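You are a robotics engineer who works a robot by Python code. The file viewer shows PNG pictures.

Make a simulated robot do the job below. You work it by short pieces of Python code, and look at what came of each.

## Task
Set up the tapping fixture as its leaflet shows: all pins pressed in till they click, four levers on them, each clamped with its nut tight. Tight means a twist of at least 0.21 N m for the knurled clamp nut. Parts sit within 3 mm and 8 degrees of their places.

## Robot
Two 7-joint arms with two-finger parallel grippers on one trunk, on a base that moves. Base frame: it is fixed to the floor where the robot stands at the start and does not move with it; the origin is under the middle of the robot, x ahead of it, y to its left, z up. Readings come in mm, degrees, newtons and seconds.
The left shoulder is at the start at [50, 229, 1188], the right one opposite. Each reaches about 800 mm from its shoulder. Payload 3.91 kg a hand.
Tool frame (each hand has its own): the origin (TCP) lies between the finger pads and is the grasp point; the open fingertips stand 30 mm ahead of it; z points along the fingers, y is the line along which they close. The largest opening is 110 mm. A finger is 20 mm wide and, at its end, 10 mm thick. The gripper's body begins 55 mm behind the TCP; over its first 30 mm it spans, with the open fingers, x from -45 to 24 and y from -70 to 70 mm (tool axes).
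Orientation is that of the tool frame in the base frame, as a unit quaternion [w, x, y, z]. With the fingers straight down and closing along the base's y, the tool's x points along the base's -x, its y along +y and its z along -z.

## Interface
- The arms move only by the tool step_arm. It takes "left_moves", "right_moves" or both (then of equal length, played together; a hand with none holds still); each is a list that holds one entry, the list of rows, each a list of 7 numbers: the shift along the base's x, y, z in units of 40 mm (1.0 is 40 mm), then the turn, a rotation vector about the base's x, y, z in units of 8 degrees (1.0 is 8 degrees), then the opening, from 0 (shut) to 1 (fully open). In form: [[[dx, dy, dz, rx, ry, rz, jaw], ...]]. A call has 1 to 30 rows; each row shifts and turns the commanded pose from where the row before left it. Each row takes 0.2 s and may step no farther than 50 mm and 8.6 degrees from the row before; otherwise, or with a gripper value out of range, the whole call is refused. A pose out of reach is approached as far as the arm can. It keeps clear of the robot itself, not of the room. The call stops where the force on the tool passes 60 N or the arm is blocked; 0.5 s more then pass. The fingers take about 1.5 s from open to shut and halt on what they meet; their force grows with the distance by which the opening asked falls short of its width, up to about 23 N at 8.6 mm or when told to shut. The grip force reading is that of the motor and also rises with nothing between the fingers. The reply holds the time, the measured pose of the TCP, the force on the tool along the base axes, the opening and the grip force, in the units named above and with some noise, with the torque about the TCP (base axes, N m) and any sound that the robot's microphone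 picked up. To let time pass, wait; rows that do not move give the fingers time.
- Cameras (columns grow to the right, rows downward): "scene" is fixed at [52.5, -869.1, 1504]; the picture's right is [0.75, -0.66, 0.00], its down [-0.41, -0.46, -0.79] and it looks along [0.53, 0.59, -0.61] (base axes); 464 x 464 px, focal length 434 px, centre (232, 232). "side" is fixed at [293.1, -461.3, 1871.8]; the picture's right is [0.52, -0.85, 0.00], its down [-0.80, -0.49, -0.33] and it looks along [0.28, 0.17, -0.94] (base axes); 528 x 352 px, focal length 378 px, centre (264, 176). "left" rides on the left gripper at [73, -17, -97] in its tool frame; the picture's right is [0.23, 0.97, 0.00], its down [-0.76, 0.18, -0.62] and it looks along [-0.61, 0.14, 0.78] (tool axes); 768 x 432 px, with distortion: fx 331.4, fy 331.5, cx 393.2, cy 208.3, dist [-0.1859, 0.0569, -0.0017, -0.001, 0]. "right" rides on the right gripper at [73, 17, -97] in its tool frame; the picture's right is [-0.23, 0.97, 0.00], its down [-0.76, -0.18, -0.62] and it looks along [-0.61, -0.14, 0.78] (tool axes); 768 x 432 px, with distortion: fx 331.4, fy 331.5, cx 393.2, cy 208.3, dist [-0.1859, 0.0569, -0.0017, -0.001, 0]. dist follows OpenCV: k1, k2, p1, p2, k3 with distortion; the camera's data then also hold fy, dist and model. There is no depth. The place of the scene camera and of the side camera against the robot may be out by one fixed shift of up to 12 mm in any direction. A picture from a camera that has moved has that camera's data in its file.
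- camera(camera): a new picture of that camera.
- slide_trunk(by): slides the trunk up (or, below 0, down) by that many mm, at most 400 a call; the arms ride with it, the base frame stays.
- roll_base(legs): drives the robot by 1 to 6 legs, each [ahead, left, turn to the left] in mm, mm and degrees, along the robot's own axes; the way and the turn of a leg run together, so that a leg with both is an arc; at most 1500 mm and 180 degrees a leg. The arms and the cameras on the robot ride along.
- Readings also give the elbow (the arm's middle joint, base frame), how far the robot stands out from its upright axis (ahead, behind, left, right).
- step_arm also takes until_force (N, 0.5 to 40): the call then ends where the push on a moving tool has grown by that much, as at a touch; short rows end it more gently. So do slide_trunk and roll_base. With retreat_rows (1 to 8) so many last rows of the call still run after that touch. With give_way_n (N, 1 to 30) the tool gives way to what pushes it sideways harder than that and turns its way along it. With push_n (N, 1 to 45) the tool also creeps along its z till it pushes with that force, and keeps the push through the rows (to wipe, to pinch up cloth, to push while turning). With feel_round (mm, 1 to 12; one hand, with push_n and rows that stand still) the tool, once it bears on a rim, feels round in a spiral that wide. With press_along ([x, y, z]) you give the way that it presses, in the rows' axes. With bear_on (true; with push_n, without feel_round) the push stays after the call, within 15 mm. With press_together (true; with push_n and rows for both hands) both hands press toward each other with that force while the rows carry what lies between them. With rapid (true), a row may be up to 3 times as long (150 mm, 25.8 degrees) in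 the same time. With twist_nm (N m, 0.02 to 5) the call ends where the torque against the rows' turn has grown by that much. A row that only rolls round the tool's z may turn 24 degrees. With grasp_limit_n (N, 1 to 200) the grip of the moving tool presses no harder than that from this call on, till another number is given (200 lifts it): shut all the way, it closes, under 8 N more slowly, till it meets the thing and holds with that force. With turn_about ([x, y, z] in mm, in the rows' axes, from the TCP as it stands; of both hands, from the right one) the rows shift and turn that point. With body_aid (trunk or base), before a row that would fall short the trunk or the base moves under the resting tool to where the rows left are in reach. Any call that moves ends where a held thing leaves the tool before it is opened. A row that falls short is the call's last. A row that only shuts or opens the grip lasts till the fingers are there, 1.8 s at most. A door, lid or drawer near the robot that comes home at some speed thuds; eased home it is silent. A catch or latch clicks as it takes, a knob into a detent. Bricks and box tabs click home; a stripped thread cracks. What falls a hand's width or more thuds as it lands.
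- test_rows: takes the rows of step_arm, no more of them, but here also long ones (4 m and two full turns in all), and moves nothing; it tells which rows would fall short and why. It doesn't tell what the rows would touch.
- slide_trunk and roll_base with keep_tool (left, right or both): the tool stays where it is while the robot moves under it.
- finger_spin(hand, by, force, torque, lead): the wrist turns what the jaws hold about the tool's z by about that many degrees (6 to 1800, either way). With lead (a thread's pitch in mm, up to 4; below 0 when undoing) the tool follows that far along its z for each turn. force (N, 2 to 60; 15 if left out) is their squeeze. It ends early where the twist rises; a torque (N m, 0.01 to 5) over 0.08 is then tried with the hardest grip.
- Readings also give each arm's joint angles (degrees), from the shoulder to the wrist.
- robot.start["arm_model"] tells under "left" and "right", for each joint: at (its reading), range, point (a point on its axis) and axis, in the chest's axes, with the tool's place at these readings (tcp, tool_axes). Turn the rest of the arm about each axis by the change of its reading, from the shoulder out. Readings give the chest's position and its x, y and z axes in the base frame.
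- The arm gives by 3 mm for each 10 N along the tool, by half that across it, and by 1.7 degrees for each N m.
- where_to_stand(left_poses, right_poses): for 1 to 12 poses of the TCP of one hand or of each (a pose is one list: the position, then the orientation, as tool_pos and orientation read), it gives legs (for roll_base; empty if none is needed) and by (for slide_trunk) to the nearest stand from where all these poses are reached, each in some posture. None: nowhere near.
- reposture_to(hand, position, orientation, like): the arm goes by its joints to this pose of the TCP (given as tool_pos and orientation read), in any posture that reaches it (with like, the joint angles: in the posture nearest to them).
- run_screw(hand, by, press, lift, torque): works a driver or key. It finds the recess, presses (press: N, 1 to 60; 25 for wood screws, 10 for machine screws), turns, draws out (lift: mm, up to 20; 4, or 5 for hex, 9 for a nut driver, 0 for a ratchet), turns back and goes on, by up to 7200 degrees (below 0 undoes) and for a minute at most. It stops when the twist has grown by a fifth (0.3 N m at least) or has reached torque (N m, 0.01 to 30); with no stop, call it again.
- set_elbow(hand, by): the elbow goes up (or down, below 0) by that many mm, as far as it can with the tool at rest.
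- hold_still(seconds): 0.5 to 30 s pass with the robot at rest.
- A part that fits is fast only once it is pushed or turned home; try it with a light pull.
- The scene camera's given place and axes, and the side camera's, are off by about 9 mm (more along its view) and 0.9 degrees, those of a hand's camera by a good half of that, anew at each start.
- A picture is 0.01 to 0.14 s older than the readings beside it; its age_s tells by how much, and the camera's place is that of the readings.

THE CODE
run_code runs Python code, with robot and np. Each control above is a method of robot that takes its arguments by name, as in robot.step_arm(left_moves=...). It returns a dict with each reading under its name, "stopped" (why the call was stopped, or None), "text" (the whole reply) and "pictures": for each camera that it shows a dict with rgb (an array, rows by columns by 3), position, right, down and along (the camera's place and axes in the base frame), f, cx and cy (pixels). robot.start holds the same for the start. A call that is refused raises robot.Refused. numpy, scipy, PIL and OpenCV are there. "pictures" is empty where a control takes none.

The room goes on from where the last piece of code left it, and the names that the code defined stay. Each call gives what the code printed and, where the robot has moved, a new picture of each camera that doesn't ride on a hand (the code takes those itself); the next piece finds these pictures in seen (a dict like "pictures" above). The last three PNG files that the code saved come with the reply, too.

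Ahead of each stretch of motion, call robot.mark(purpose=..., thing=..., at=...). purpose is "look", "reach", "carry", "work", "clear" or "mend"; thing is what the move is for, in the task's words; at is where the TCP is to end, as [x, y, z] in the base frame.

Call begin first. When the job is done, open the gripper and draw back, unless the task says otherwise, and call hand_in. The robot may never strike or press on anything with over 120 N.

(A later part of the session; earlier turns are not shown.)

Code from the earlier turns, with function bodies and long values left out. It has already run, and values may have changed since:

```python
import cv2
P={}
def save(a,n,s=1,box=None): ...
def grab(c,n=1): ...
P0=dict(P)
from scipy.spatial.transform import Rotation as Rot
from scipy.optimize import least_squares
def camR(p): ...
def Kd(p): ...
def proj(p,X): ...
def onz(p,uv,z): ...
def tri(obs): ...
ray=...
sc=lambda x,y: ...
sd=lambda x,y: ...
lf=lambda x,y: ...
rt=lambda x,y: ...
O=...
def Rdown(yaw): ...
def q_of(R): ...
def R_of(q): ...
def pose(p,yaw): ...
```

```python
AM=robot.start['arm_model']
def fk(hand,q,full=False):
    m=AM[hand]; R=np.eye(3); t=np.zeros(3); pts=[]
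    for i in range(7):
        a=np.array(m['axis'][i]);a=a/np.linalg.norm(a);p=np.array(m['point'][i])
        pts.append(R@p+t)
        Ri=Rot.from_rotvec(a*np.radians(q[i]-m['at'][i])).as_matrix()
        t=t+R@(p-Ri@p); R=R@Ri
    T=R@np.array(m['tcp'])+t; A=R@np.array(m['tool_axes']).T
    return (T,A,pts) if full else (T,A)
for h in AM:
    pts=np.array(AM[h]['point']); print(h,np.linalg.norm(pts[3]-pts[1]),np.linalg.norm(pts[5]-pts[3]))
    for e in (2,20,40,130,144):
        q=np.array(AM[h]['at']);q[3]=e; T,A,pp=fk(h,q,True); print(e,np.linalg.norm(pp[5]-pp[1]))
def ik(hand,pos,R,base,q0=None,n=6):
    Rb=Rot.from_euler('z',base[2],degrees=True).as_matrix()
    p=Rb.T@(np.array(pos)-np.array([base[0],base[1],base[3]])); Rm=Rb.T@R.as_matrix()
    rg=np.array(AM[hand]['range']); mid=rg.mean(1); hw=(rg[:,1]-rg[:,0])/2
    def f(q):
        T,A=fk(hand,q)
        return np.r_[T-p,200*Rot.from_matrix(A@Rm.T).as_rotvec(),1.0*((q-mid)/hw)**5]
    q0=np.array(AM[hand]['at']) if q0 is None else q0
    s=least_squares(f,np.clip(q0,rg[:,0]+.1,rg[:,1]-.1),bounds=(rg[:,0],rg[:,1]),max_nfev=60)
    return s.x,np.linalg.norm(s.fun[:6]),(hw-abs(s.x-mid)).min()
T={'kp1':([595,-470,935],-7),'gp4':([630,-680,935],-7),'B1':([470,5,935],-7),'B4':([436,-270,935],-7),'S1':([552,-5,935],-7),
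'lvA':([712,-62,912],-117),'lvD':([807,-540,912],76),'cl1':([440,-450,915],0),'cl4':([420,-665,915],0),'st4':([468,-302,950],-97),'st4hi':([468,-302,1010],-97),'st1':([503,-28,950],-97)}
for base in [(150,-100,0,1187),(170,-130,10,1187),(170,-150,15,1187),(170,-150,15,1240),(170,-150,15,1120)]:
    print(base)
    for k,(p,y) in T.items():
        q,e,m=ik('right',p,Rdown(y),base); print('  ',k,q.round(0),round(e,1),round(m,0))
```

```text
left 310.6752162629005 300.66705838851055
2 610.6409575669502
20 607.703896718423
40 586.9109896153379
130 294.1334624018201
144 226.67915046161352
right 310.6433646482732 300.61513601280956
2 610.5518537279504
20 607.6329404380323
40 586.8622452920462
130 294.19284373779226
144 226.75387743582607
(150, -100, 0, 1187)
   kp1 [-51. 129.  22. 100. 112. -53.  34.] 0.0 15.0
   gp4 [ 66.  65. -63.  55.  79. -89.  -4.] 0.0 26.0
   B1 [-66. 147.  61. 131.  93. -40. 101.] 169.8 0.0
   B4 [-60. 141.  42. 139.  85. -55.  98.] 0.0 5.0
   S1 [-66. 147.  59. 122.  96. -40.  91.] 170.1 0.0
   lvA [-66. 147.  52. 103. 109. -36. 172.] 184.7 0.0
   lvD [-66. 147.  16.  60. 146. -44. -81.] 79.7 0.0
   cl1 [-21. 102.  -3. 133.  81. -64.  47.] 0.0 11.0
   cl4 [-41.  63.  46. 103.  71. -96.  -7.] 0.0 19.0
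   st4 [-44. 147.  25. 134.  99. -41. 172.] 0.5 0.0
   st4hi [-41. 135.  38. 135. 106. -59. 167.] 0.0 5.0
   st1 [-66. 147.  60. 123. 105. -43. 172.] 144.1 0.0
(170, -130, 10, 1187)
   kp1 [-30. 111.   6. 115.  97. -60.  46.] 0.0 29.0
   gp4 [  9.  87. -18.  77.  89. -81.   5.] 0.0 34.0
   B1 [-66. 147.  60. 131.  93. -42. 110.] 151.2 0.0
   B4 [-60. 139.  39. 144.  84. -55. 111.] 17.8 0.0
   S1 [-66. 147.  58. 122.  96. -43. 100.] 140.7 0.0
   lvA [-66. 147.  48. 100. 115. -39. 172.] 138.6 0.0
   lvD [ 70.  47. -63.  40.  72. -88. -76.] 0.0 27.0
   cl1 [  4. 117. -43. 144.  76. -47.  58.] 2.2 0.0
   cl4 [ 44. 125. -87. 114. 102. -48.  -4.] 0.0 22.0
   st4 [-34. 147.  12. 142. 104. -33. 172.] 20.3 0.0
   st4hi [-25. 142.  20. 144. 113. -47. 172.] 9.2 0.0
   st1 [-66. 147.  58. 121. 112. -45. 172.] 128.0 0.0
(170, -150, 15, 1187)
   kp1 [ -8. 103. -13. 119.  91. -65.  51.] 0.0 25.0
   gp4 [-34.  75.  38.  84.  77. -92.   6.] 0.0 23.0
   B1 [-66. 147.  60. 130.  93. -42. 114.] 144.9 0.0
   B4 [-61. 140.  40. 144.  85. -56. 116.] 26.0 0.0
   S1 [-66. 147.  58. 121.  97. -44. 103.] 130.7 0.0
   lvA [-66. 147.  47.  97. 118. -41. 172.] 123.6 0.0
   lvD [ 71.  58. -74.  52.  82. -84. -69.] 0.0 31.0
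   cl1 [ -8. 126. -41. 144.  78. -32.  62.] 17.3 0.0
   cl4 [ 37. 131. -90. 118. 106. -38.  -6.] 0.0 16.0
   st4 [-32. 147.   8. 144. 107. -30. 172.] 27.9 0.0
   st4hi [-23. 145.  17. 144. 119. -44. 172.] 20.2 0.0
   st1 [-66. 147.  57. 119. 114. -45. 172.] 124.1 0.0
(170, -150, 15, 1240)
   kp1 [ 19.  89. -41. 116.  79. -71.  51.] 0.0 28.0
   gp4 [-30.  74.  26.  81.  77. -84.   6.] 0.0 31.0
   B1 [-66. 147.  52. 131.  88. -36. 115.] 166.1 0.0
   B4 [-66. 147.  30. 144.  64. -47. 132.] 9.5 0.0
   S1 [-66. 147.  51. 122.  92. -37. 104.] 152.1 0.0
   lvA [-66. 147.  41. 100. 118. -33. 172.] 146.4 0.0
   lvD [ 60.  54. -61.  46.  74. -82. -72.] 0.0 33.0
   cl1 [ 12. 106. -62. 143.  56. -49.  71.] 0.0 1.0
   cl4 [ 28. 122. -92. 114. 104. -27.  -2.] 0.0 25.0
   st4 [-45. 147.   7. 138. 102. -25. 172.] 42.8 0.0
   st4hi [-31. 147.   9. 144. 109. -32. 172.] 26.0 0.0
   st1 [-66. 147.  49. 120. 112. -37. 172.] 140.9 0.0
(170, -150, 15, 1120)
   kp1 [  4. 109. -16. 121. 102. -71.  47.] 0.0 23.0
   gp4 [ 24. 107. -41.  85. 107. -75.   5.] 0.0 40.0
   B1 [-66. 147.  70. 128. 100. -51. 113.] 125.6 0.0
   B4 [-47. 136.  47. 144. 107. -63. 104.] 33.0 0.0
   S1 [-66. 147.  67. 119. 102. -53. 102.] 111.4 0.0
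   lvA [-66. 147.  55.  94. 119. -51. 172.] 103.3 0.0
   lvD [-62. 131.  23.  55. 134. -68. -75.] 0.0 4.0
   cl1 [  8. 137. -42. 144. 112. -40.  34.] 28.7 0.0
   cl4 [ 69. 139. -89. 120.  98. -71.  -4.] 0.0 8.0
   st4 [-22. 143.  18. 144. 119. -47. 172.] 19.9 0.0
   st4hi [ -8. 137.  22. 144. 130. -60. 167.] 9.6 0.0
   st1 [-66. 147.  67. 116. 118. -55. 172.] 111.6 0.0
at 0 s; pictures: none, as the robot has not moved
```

```python
def unit(v): v=np.array(v,float); return v/np.linalg.norm(v)
def rv(a,deg): return Rot.from_rotvec(unit(a)*np.radians(deg)).as_matrix()
def ang(a,u,v):
    u=u-a*(a@u);v=v-a*(a@v);return np.degrees(np.arctan2(a@np.cross(u,v),u@v))
def dec3(R,a1,a2,a3):
    v=R@a3;u=a3;d=a1@a2
    al=(d*(a2@u)-a1@v)/(d*d-1);be=(d*(a1@v)-a2@u)/(d*d-1);c=np.cross(a1,a2)
    g2=(1-al*al-be*be-2*al*be*d)/(c@c)
    if g2<0: return []
    out=[]
    for g in (np.sqrt(g2),-np.sqrt(g2)):
        z=al*a1+be*a2+g*c;t2=ang(a2,u,z);t1=ang(a1,z,v)
        R3=(rv(a1,t1)@rv(a2,t2)).T@R;t3=ang(a3,a2,R3@a2);out.append(np.array([t1,t2,t3]))
    return out
EL={}
for h in AM:
    es=np.arange(8,144.1,2.);ds=[]
    for e in es:
        q=np.array(AM[h]['at']);q[3]=e;pp=fk(h,q,True)[2];ds.append(np.linalg.norm(pp[5]-pp[1]))
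    EL[h]=(np.array(ds)[::-1],es[::-1])
def ikall(h,pos,R,base,step=10):
    m=AM[h];ax=[unit(a) for a in m['axis']];at=np.array(m['at']);rg=np.array(m['range'])
    Rb=Rot.from_euler('z',base[2],degrees=True).as_matrix()
    p=Rb.T@(np.array(pos)-np.array([base[0],base[1],base[3]]));Rm=Rb.T@R.as_matrix()
    S=np.array(m['point'][1]);W=p-190*Rm[:,2];d=np.linalg.norm(W-S)
    if d>EL[h][0][-1] or d<EL[h][0][0]: return [],d
    e=np.interp(d,*EL[h]);q=at.copy();q[3]=e;T,A,pp=fk(h,q,True)
    u=unit(pp[5]-S);v=unit(W-S);R0=rv(np.cross(u,v),np.degrees(np.arccos(np.clip(u@v,-1,1))))
    R4=rv(ax[3],e-at[3]);A0=np.array(m['tool_axes']).T;out=[]
    for sw in range(0,360,step):
        Rs=rv(v,sw)@R0
        for t in dec3(Rs,*ax[:3]):
            q1=(at[:3]+t+180)%360-180
            if (q1<rg[:3,0]).any() or (q1>rg[:3,1]).any(): continue
            for w in dec3((Rs@R4).T@Rm@A0.T,*ax[4:]):
                q=np.r_[q1,e,(at[4:]+w+180)%360-180]
                mg=np.minimum(q-rg[:,0],rg[:,1]-q).min()
                if mg>=0: out.append((mg,q,Rb@(S+Rs@(pp[3]-S))+[base[0],base[1],base[3]]))
    out.sort(key=lambda o:-o[0]);return out,d
for base in [(150,-75,0,1187),(150,-20,0,1187),(170,-60,10,1220),(180,-120,10,1220)]:
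    print(base)
    for k,(p,y) in T.items():
        o,d=ikall('right',p,Rdown(y),base); print('  ',k,round(d),len(o),(round(o[0][0]),o[0][1].round(),o[0][2].round()) if o else None)
```

```text
(150, -75, 0, 1187)
   kp1 433 40 (37, array([  92.,   70., -103.,   97.,   89.,  -78.,   35.]), array([ 325., -588., 1186.]))
   gp4 575 53 (38, array([ 91.,  19., 108.,  47.,  77.,  77., 122.]), array([ 487., -423., 1186.]))
   B1 415 22 (25, array([ 80.,   2., -93., 102.,  80., -89., 108.]), array([ 506., -293., 1135.]))
   B4 246 20 (4, array([ 114.,   51., -132.,  140.,   82.,  -64.,   92.]), array([ 394., -536., 1259.]))
   S1 466 24 (26, array([ 85.,   3., -95.,  88.,  85., -84.,  93.]), array([ 509., -301., 1157.]))
   lvA 573 30 (22, array([ 81.,  -1., -90.,  48., -97.,  84., -13.]), array([ 505., -278., 1137.]))
   lvD 657 0 None
   cl1 293 30 (14, array([ 26.,  95., -47., 130.,  80., -72.,  39.]), array([ 208., -614., 1202.]))
   cl4 431 70 (42, array([ 67., 105., -88.,  98.,  93., -69.,  -7.]), array([ 145., -609., 1212.]))
   st4 272 22 (9, array([ 118.,   57., -133.,  135.,  -92.,   67.,  -11.]), array([ 364., -557., 1260.]))
   st4hi 268 18 (9, array([ 134.,   57., -136.,  135.,  -79.,   69.,  -15.]), array([ 342., -555., 1302.]))
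   st1 413 19 (31, array([ 88.,   8., -97., 103., -93.,  84.,  12.]), array([ 510., -326., 1175.]))
(150, -20, 0, 1187)
   kp1 457 50 (34, array([ 83.,  73., -92.,  91.,  88., -81.,  25.]), array([ 307., -540., 1173.]))
   gp4 612 0 None
   B1 376 24 (32, array([  94.,   10., -105.,  112.,   88.,  -75.,  109.]), array([ 508., -282., 1204.]))
   B4 245 20 (4, array([ 121.,   65., -140.,  140.,   81.,  -66.,   79.]), array([ 332., -524., 1248.]))
   S1 433 24 (35, array([  90.,   12., -102.,   97.,   89.,  -78.,   92.]), array([ 507., -296., 1185.]))
   lvA 552 31 (32, array([ 85.,   9., -98.,  59., -90.,  80., -13.]), array([ 508., -276., 1156.]))
   lvD 678 0 None
   cl1 324 49 (20, array([  84.,   99., -102.,  124.,   81.,  -75.,   26.]), array([ 172., -558., 1186.]))
   cl4 478 76 (44, array([ 50., 103., -76.,  85., 101., -66., -19.]), array([ 166., -556., 1222.]))
   st4 277 22 (10, array([-54., 111.,  39., 134.,  87., -70., 157.]), array([ 309., -534., 1246.]))
   st4hi 273 18 (10, array([-36., 113.,  33., 134., 100., -73., 153.]), array([ 291., -530., 1283.]))
   st1 378 17 (33, array([ 103.,   15., -111.,  111.,  -85.,   69.,   10.]), array([ 499., -309., 1246.]))
(170, -60, 10, 1220)
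   kp1 399 52 (38, array([-24., 109.,  -9., 106., 100., -53.,  32.]), array([ 367., -557., 1301.]))
   gp4 556 66 (39, array([ 86.,  30., 106.,  57.,  86.,  76., 110.]), array([ 543., -401., 1194.]))
   B1 365 24 (30, array([  96.,    9., -114.,  114.,   86.,  -67.,  122.]), array([ 568., -253., 1245.]))
   B4 201 0 None
   S1 411 24 (37, array([  85.,   18., -102.,  103.,  -98.,   78.,  -76.]), array([ 567., -298., 1189.]))
   lvA 515 23 (40, array([  87.,   19., -107.,   73.,  -87.,   71.,    1.]), array([ 567., -308., 1197.]))
   lvD 619 0 None
   cl1 276 66 (10, array([  90.,  116., -117.,  134.,   70.,  -70.,   31.]), array([ 191., -580., 1212.]))
   cl4 436 74 (38, array([  83.,   30.,  109.,   97.,  -82.,  -76., -119.]), array([ 541., -401., 1182.]))
   st4 225 0 None
   st4hi 211 0 None
   st1 358 22 (28, array([  97.,   18., -113.,  116.,  -93.,   69.,   24.]), array([ 567., -300., 1251.]))
(180, -120, 10, 1220)
   kp1 365 40 (30, array([ 71.,  87., -89., 114.,  82., -74.,  46.]), array([ 358., -634., 1208.]))
   gp4 507 58 (38, array([ 90.,  18., 109.,  75., -95., -72., -76.]), array([ 573., -399., 1216.]))
   B1 408 22 (26, array([ 75.,   3., -94., 104.,  74., -89., 119.]), array([ 563., -281., 1137.]))
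   B4 203 0 None
   S1 446 24 (30, array([ 79.,   7., -95.,  94.,  79., -84., 105.]), array([ 572., -303., 1160.]))
   lvA 535 18 (34, array([ 82.,  11., -99.,  66., -93.,  77.,   3.]), array([ 575., -321., 1171.]))
   lvD 587 57 (38, array([ 79.,  49., -97.,  40.,  97., -75., -76.]), array([ 517., -519., 1177.]))
   cl1 235 45 (2, array([  76.,  107., -110.,  142.,   65.,  -67.,   50.]), array([ 251., -647., 1231.]))
   cl4 379 62 (33, array([  80.,   20.,  108.,  111.,  -76.,  -80., -123.]), array([ 566., -409., 1163.]))
   st4 217 0 None
   st4hi 203 0 None
   st1 396 23 (32, array([  83.,   10.,  -98.,  107., -100.,   83.,   25.]), array([ 576., -317., 1179.]))
at 0 s; pictures: none, as the robot has not moved
```

```python
r=robot.camera(camera='right'); print(r.keys()); print(r['text'])
for i in range(4):
    p=robot.camera(camera='right')['pictures']['right']; print(p['position'],p['along']*100)
robot.mark(purpose='reach',thing='black pin',at=[418,-479,1229])
r=robot.roll_base(legs=[[115,-105,0]]); print(r['text'])
LAST=r
V={}
V['L0']=P0['left'];V['R0']=P0['right']
V['L1']=grab('left',3);V['R1']=grab('right',3)
save(V['L1']['rgb'],'l.png',2);save(V['R1']['rgb'],'r.png',2)
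```

```text
dict_keys(['stopped', 'text', 'taken', 'pictures'])
taken
[ 230.8 -358.5 1326.3] [ 60.81 -14.11 -78.12]
[ 230.8 -358.5 1326.3] [ 60.81 -14.11 -78.12]
[ 230.8 -358.5 1326.3] [ 60.81 -14.11 -78.12]
[ 230.8 -358.5 1326.3] [ 60.81 -14.11 -78.12]
time: 1.9
left_tool_pos: [529.0, -148.5, 1195.5]
left_orientation: [0.0, -0.001, 1.0, 0.0]
left_contact_force: [0.6, -0.1, 0.3]
left_torque: [0.0, 0.01, -0.01]
left_finger_gap: 110.0
left_grasp_force: 0.1
left_joint angles: [105.9, 3.3, -73.0, 78.8, 102.9, -110.1, 80.2]
left_elbow: [461.7, 124.6, 1276.2]
right_tool_pos: [420.3, -477.5, 1228.7]
right_orientation: [0.0, -0.001, 1.0, 0.0]
right_contact_force: [0.9, -1.0, 0.0]
right_torque: [-0.01, -0.01, 0.0]
right_finger_gap: 110.2
right_grasp_force: 0.1
right_joint angles: [9.9, 117.9, 18.1, 112.4, 127.4, -103.0, 28.9]
right_elbow: [159.0, -605.9, 1339.0]
trunk travel left (down, up): [-408.0, 95.0]
robot x, y, heading: [115.1, -107.1, 0.0]
stands out: [459.0, 295.0, 295.0, 573.0]
chest position: [114.9, -104.6, 1188.1]
chest axes: [[1.0, 0.0012, -0.0002], [-0.0012, 1.0, 0.0001], [0.0002, -0.0001, 1.0]]
at 2 s; pictures: scene, side, l.png, r.png
```

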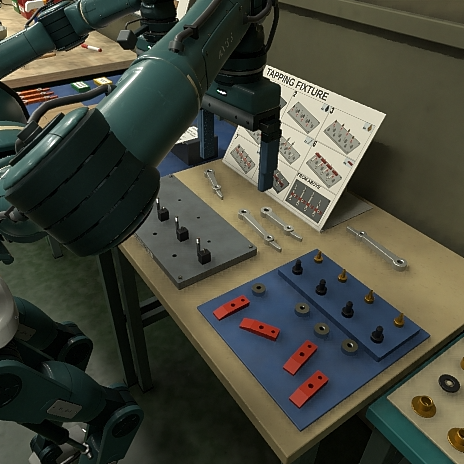

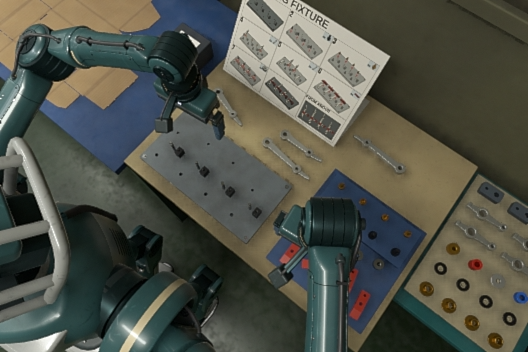

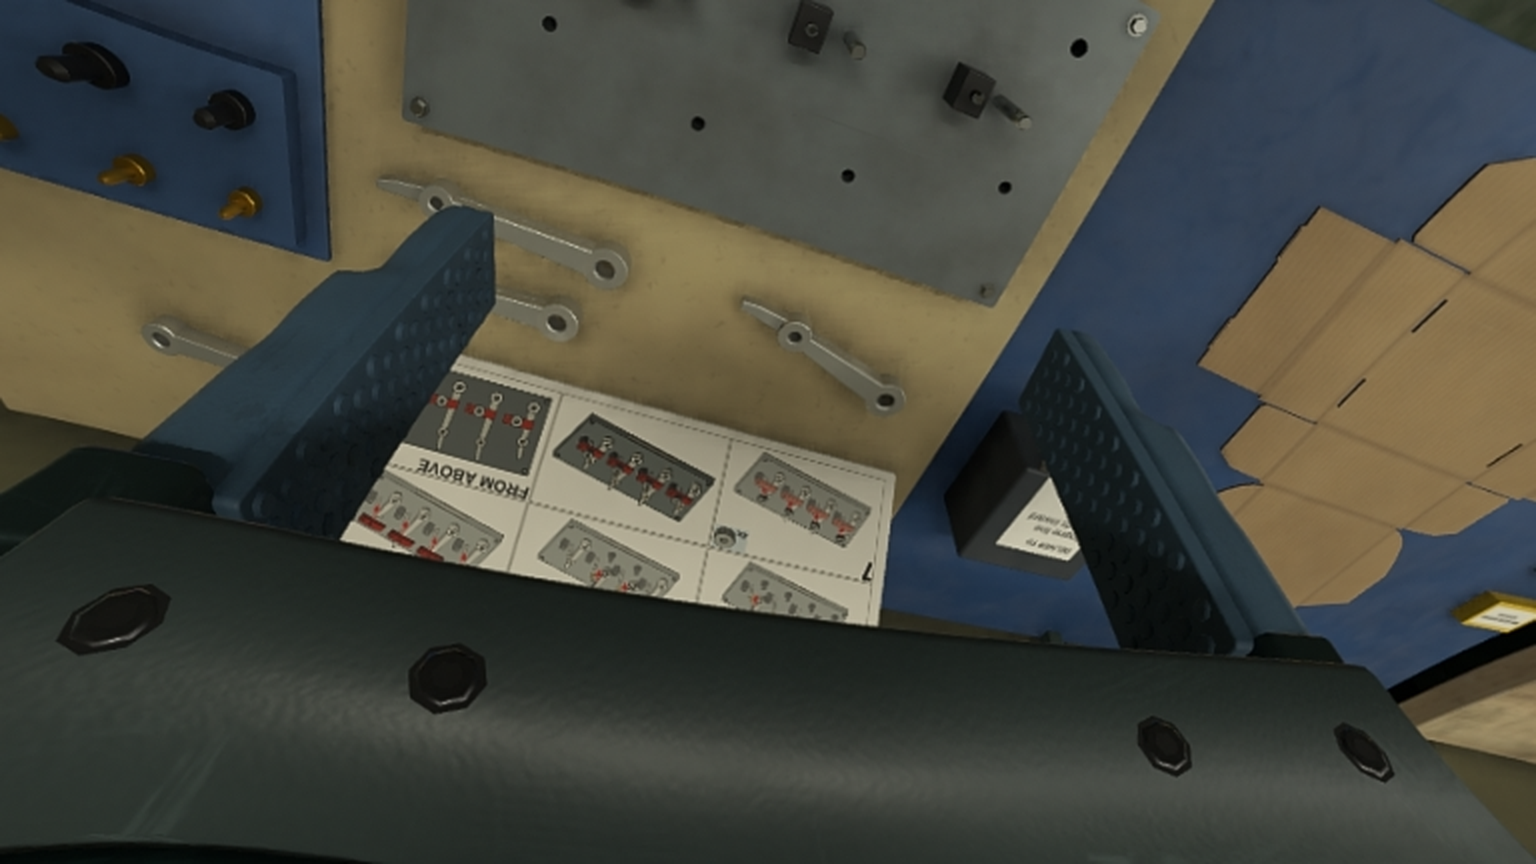

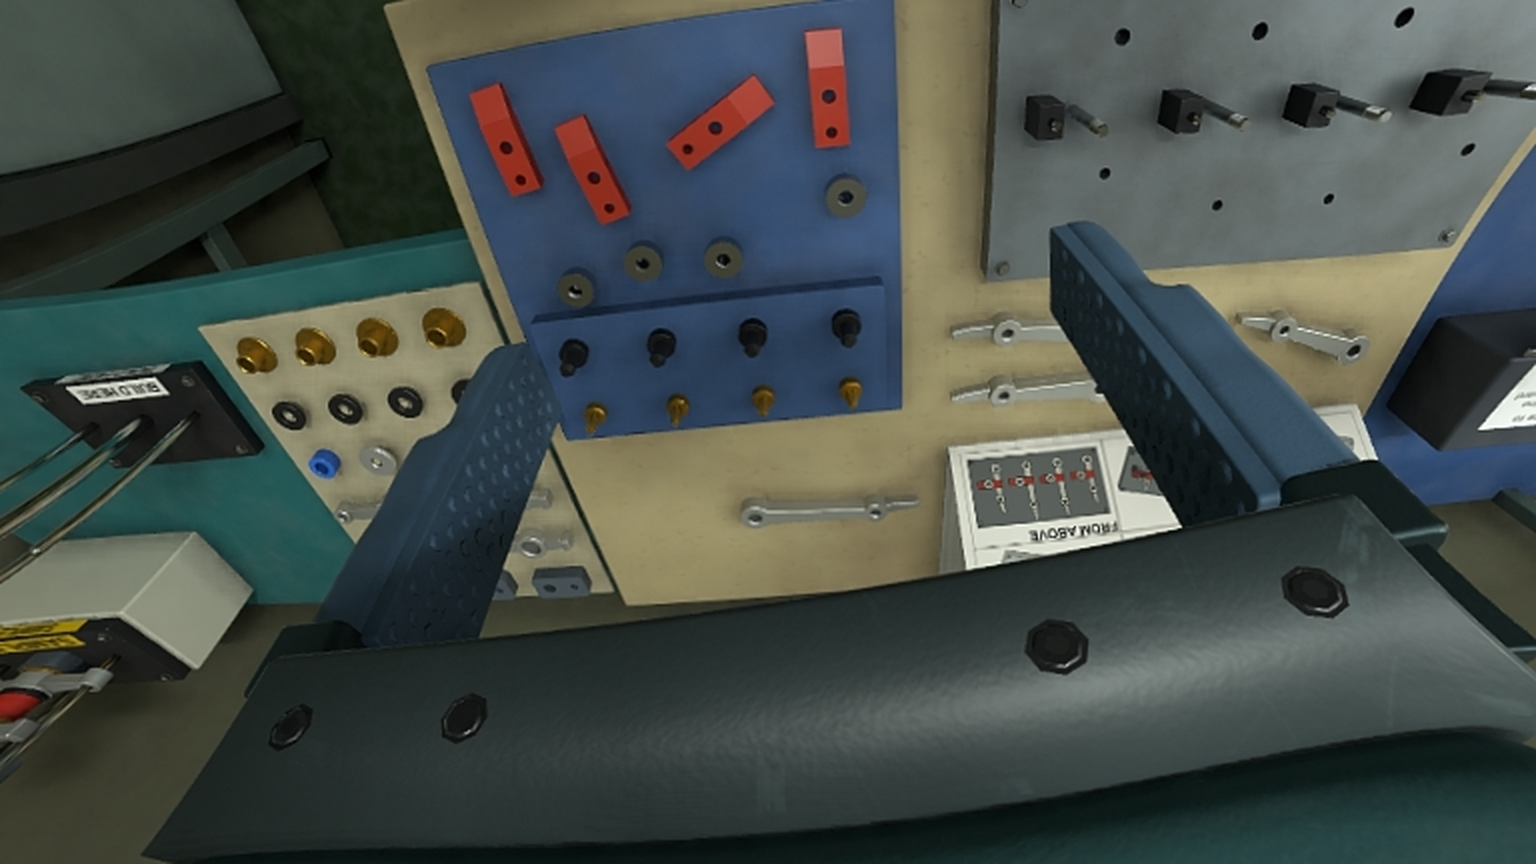

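```python
CAM={'left':dict(t=np.array([73,-17,-97.])),'right':dict(t=np.array([73,17,-97.]))}
for h,k in (('left','L1'),('right','R1')):
    Rt=R_of(LAST[h+'_orientation']).as_matrix()
    print(h,Rt.T@(V[k]['position']-np.array(LAST[h+'_tool_pos'])),LAST[h+'_orientation'],LAST[h+'_tool_pos'])
    print(100*(Rt.T@camR(V[k])).T)
    Rt=R_of(robot.start[h+'_orientation']).as_matrix()
    print(h,Rt.T@(P0[h]['position']-np.array(robot.start[h+'_tool_pos'])),repr(list(robot.start[h+'_orientation'])))
    print(100*(Rt.T@camR(P0[h])).T)
    CAM[h]['R']=Rt.T@camR(P0[h])
def vcam(h,pos,R):
    p=dict(P0[h]);M=R.as_matrix()@CAM[h]['R'];p['position']=np.array(pos)+R.apply(CAM[h]['t']);p['right'],p['down'],p['along']=M.T;return p
leaf=np.array([[814,16,880],[766,-397,880],[914,-418,1131],[962,-5,1131]])
for pos,yaw,pit in [([680,-140,1110],-20,-22),([700,-140,1120],-20,-18),([700,-150,1100],-20,-25)]:
    R=Rot.from_euler('z',yaw,degrees=True)*Rot.from_euler('y',pit,degrees=True)*Rdown(0)
    p=vcam('left',pos,R);print(p['position'],proj(p,leaf).round().tolist())
    o,d=ikall('left',pos,R,(115,-105,0,1187));print(d,o[0] if o else None)
```

```text
left [ 72.64 -17.55 -97.1 ] [0.0, -0.001, 1.0, 0.0] [529.0, -148.5, 1195.5]
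[[ 22.68  97.39   0.15]
 [-76.22  17.84 -62.23]
 [-60.64  14.    78.28]]
left [ 73.7 -17.2 -96.6] [0.0, 0.0, 1.0, 0.0]
[[ 22.78  97.37   0.  ]
 [-76.21  17.83 -62.25]
 [-60.61  14.18  78.26]]
right [ 74.77  15.15 -97.9 ] [0.0, -0.001, 1.0, 0.0] [420.3, -477.5, 1228.7]
[[-22.78  97.37  -0.01]
 [-76.16 -17.83 -62.31]
 [-60.67 -14.19  78.22]]
right [ 72.5  15.4 -97.1] [0.0, 0.0, 1.0, 0.0]
[[-22.69  97.39  -0.07]
 [-76.08 -17.76 -62.42]
 [-60.81 -14.11  78.12]]
[ 576.44 -120.4  1172.59] [[572.0, 85.0], [202.0, 72.0], [186.0, 321.0], [549.0, 355.0]]
517.7624507372952 (np.float64(30.61386770958194), array([100.96,   7.61, -87.67,  71.74,  83.68, -81.3 ,  45.15]), array([ 469.14,  145.32, 1246.7 ]))
[ 600.78 -121.98 1189.69] [[567.0, 78.0], [195.0, 70.0], [171.0, 326.0], [556.0, 357.0]]
550.1443642224438 (np.float64(25.710260043874314), array([101.52,   2.71, -86.66,  59.2 ,  87.12, -84.8 ,  37.09]), array([ 469.14,  118.76, 1250.15]))
[ 593.49 -129.33 1157.06] [[596.0, 66.0], [196.0, 49.0], [183.0, 313.0], [563.0, 353.0]]
528.4134385578888 (np.float64(28.50536982374257), array([ 99.5 ,   5.51, -88.37,  67.88,  80.7 , -77.58,  43.91]), array([ 471.18,  133.89, 1238.74]))
at 2 s; pictures: none, as the robot has not moved
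```

```python
from scipy.spatial.transform import Slerp
CMD={h:dict(p=np.array(V[k]['position'])-R_of(LAST[h+'_orientation']).apply(CAM[h]['t']),R=R_of(LAST[h+'_orientation']),jaw=1.0) for h,k in (('left','L1'),('right','R1'))}
LOG=[]
def rows_to(p0,R0,j0,p1,R1,j1,v=35.,w=7.5,n=None,ease=True):
    d=np.array(p1,float)-p0; r=(R1*R0.inv()).as_rotvec(degrees=True)
    if n is None:
        n=max(1,int(np.ceil(max(np.linalg.norm(d)/v,np.linalg.norm(r)/w))))
        if ease and n>=2: n+=1
    ws=np.ones(n)
    if ease and n>=3: ws[0]=ws[-1]=0.5
    ws/=ws.sum(); s=np.cumsum(ws)
    return [list(d*k/40)+list(r*k/8)+[float(np.clip(j1,0,1))] for k,t in zip(ws,s)]
def show(r,h):
    print('t',r['time'],'stop:',r['stopped'],'|',h,r[h+'_tool_pos'],'ypr',(R_of(r[h+'_orientation'])*Rdown(0).inv()).as_euler('ZYX',degrees=True).round(1),'F',r[h+'_contact_force'],'T',r[h+'_torque'],'gap',r[h+'_finger_gap'],'grip',r[h+'_grasp_force'],'q',np.round(r[h+'_joint angles']))
    for k in r:
        if k not in robot.start and k not in ('pictures',): print('   ',k,':',r[k])
def send(h,rows,**kw):
    global LAST
    r=robot.step_arm(**{h+'_moves':[[[float(x) for x in row] for row in rows]]},**kw); LAST=r; LOG.append({k:v for k,v in r.items() if k!='pictures'})
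    c=CMD[h]
    for row in rows:
        c['p']=c['p']+40*np.array(row[:3]); c['R']=Rot.from_rotvec(8*np.array(row[3:6]),degrees=True)*c['R']; c['jaw']=row[6]
    show(r,h); return r
def plan(h,wps,**kw):
    c=CMD[h];p,R,j=c['p'],c['R'],c['jaw'];rows=[]
    for wp in wps:
        p1=np.array(wp[0],float);R1=wp[1] if wp[1] is not None else R
        if not isinstance(R1,Rot): R1=Rdown(R1)
        j1=j if (len(wp)<3 or wp[2] is None) else wp[2]/110.
        k=dict(kw); 
        if len(wp)>3: k.update(wp[3])
        rows+=rows_to(p,R,j,p1,R1,j1,**k);p,R,j=p1,R1,j1
    return rows
def test(h,rows):
    print(robot.test_rows(**{h+'_moves':[[[float(x) for x in row] for row in rows]]})['text'])
pos=[700,-150,1115];R=Rot.from_euler('z',-20,degrees=True)*Rot.from_euler('y',-29,degrees=True)*Rdown(0)
print(proj(vcam('left',pos,R),leaf).round().tolist())
rows=plan('left',[(pos,R)]);test('left',rows)
robot.mark(purpose='look',thing='leaflet',at=pos)
r=send('left',rows);print(r['pictures'].keys())
V['L2']=grab('left',8)
print(V['L2']['position'],vcam('left',pos,R)['position'])
save(V['L2']['rgb'][::-1,::-1],'l.png',3.6,(768-600,432-330,768-170,432))
```

```text
[[603.0, 41.0], [201.0, 22.0], [193.0, 283.0], [561.0, 325.0]]
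every row is in reach
t 3.8 stop: None | left [701.7, -149.1, 1114.7] ypr [-19.9 -29.1  -0.1] F [0.2, 0.2, -0.1] T [0.01, -0.02, -0.02] gap 110.0 grip 0.1 q [100.   7. -88.  72.  78. -76.  47.]
    left joints allow a turn about the tool's z of : [220.0, -130.0]
dict_keys([])
[ 589.5 -128.2 1164.3] [ 590.   -128.05 1164.45]
at 4 s; pictures: scene, side, l.png
```

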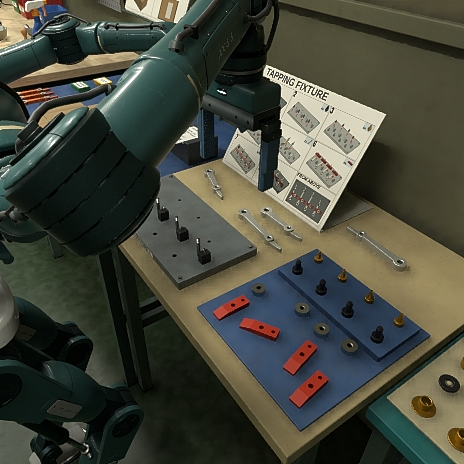

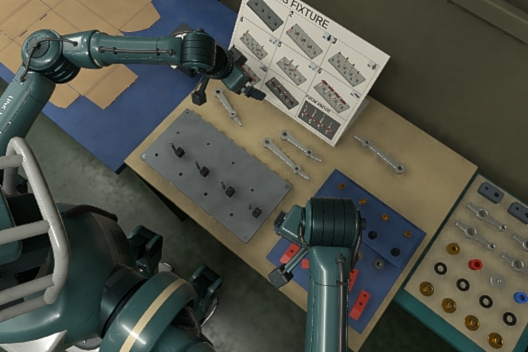

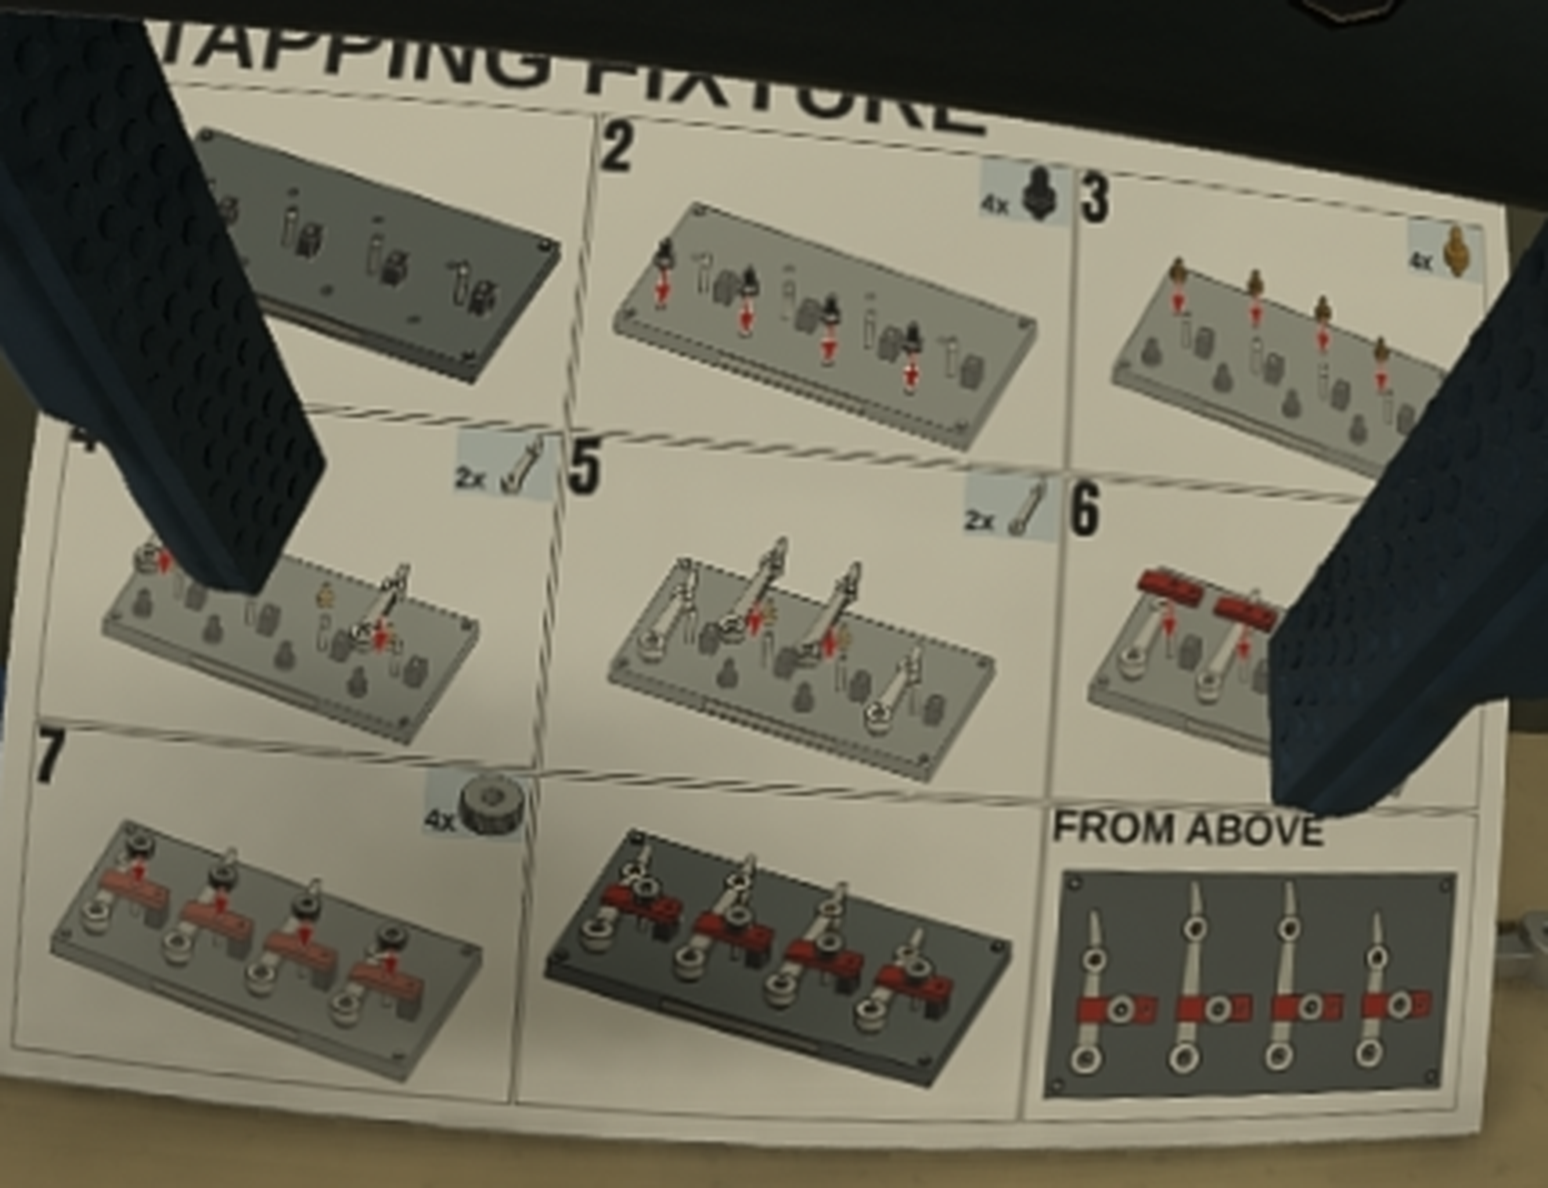

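```python
def send2(rl,rr,**kw):
    global LAST
    n=max(len(rl),len(rr))
    rl=rl+[[0]*6+[rl[-1][6]]]*(n-len(rl)); rr=rr+[[0]*6+[rr[-1][6]]]*(n-len(rr))
    f=lambda rows:[[[float(x) for x in row] for row in rows]]
    r=robot.step_arm(left_moves=f(rl),right_moves=f(rr),**kw);LAST=r
    for h,rows in (('left',rl),('right',rr)):
        c=CMD[h]
        for row in rows:
            c['p']=c['p']+40*np.array(row[:3]); c['R']=Rot.from_rotvec(8*np.array(row[3:6],float),degrees=True)*c['R']; c['jaw']=row[6]
        show(r,h)
    return r
def snap(h,name,n=4):
    p=grab(h,n);V[name]=p;p['hand']=h;p['gap']=LAST[h+'_finger_gap'];p['cmd']=CMD[h]['p'].copy();p['cmdR']=CMD[h]['R'];p['meas']=np.array(LAST[h+'_tool_pos'])
    Rt=camR(p)@CAM[h]['R'].T;p['Rt']=Rt;p['tcp']=p['position']-Rt@CAM[h]['t']
    print(name,'tcp from cam',p['tcp'],'cmd',p['cmd'],'rot err',(Rot.from_matrix(Rt)*p['cmdR'].inv()).as_rotvec(degrees=True))
    return p
Rl=Rot.from_euler('z',-105,degrees=True)*Rot.from_euler('y',-22,degrees=True)*Rdown(0)
rl=plan('left',[([570,190,1075],Rl)]);print(len(rl))
print(proj(vcam('left',[570,190,1075],Rl),[[470,5,900],[436,-270,900],[552,-5,900],[561,-190,900],[520,-280,900]]).round().tolist())
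rr=plan('right',[([590,-470,1010],-7,34)],n=len(rl))
test('left',rl);test('right',rr)
```

```text
13
[[327.0, 152.0], [342.0, 247.0], [399.0, 160.0], [408.0, 232.0], [387.0, 252.0]]
every row is in reach
every row is in reach
at 4 s; pictures: scene, side
```

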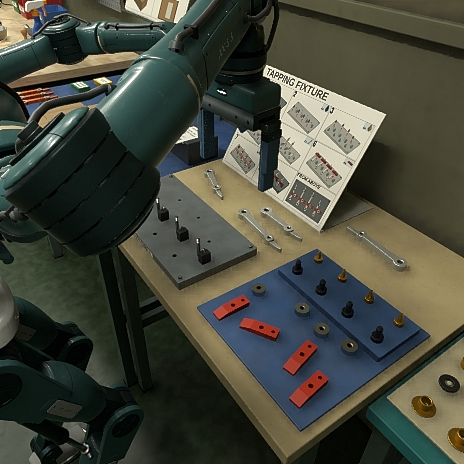

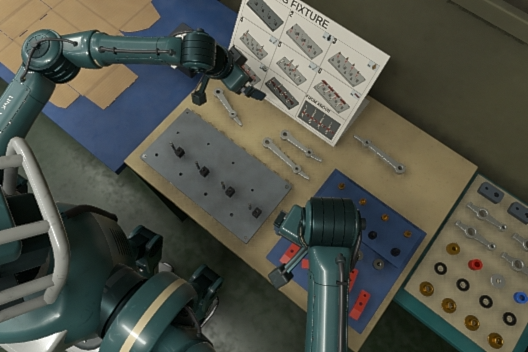

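```python
robot.mark(purpose='reach',thing='black pin',at=[590,-470,1010])
send2(rl[:8],rr[:8]); snap('right','R2'); snap('left','L3')
send2(rl[8:],rr[8:]); snap('right','R3'); snap('left','L4')
save(V['R2']['rgb'],'a.png',2);save(V['R3']['rgb'],'b.png',2);save(V['L4']['rgb'],'c.png',2)
```

```text
t 6.0 stop: None | left [619.2, 61.9, 1090.5] ypr [-73.7 -24.5   1.2] F [-0.4, -0.7, 0.1] T [0.0, 0.03, -0.01] gap 110.0 grip 0.2 q [ 90.  48. -77.  97. 101. -80. -24.]
    left joints allow a turn about the tool's z of : [140.0, -200.0]
    right joints allow a turn about the tool's z of : [150.0, -210.0]
t 6.0 stop: None | right [526.4, -474.2, 1091.7] ypr [-4.5  0.   0.2] F [-0.4, 1.0, 0.3] T [-0.05, 0.01, -0.01] gap 34.0 grip 0.1 q [-24. 124.  21. 106. 119. -75.  30.]
    left joints allow a turn about the tool's z of : [140.0, -200.0]
    right joints allow a turn about the tool's z of : [150.0, -210.0]
R2 tcp from cam [ 525.69 -474.15 1091.87] cmd [ 525.7  -473.51 1092.35] rot err [ 0.25  0.11 -0.08]
L3 tcp from cam [ 618.52   61.43 1091.03] cmd [ 618.75   62.5  1090.  ] rot err [-0.2   0.11 -0.08]
t 7.4 stop: None | left [569.2, 189.9, 1076.0] ypr [-104.9  -22.     0.1] F [-0.5, -0.7, -0.5] T [0.0, 0.01, -0.01] gap 110.0 grip 0.1 q [ 88.  63. -76.  93. 111. -96. -71.]
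    left joints allow a turn about the tool's z of : [100.0, -250.0]
    right joints allow a turn about the tool's z of : [150.0, -200.0]
t 7.4 stop: None | right [592.6, -468.1, 1007.5] ypr [-6.8  0.3 -0.1] F [0.3, 0.1, 0.0] T [-0.01, -0.01, -0.02] gap 34.0 grip 0.1 q [-46. 133.  26.  93. 120. -63.  29.]
    left joints allow a turn about the tool's z of : [100.0, -250.0]
    right joints allow a turn about the tool's z of : [150.0, -200.0]
R3 tcp from cam [ 592.48 -468.95 1008.01] cmd [ 590. -470. 1010.] rot err [-0.05  0.42  0.25]
L4 tcp from cam [ 569.5   190.82 1075.97] cmd [ 570.  190. 1075.] rot err [-0.15 -0.12  0.2 ]
at 7 s; pictures: scene, side, a.png, b.png, c.png
```

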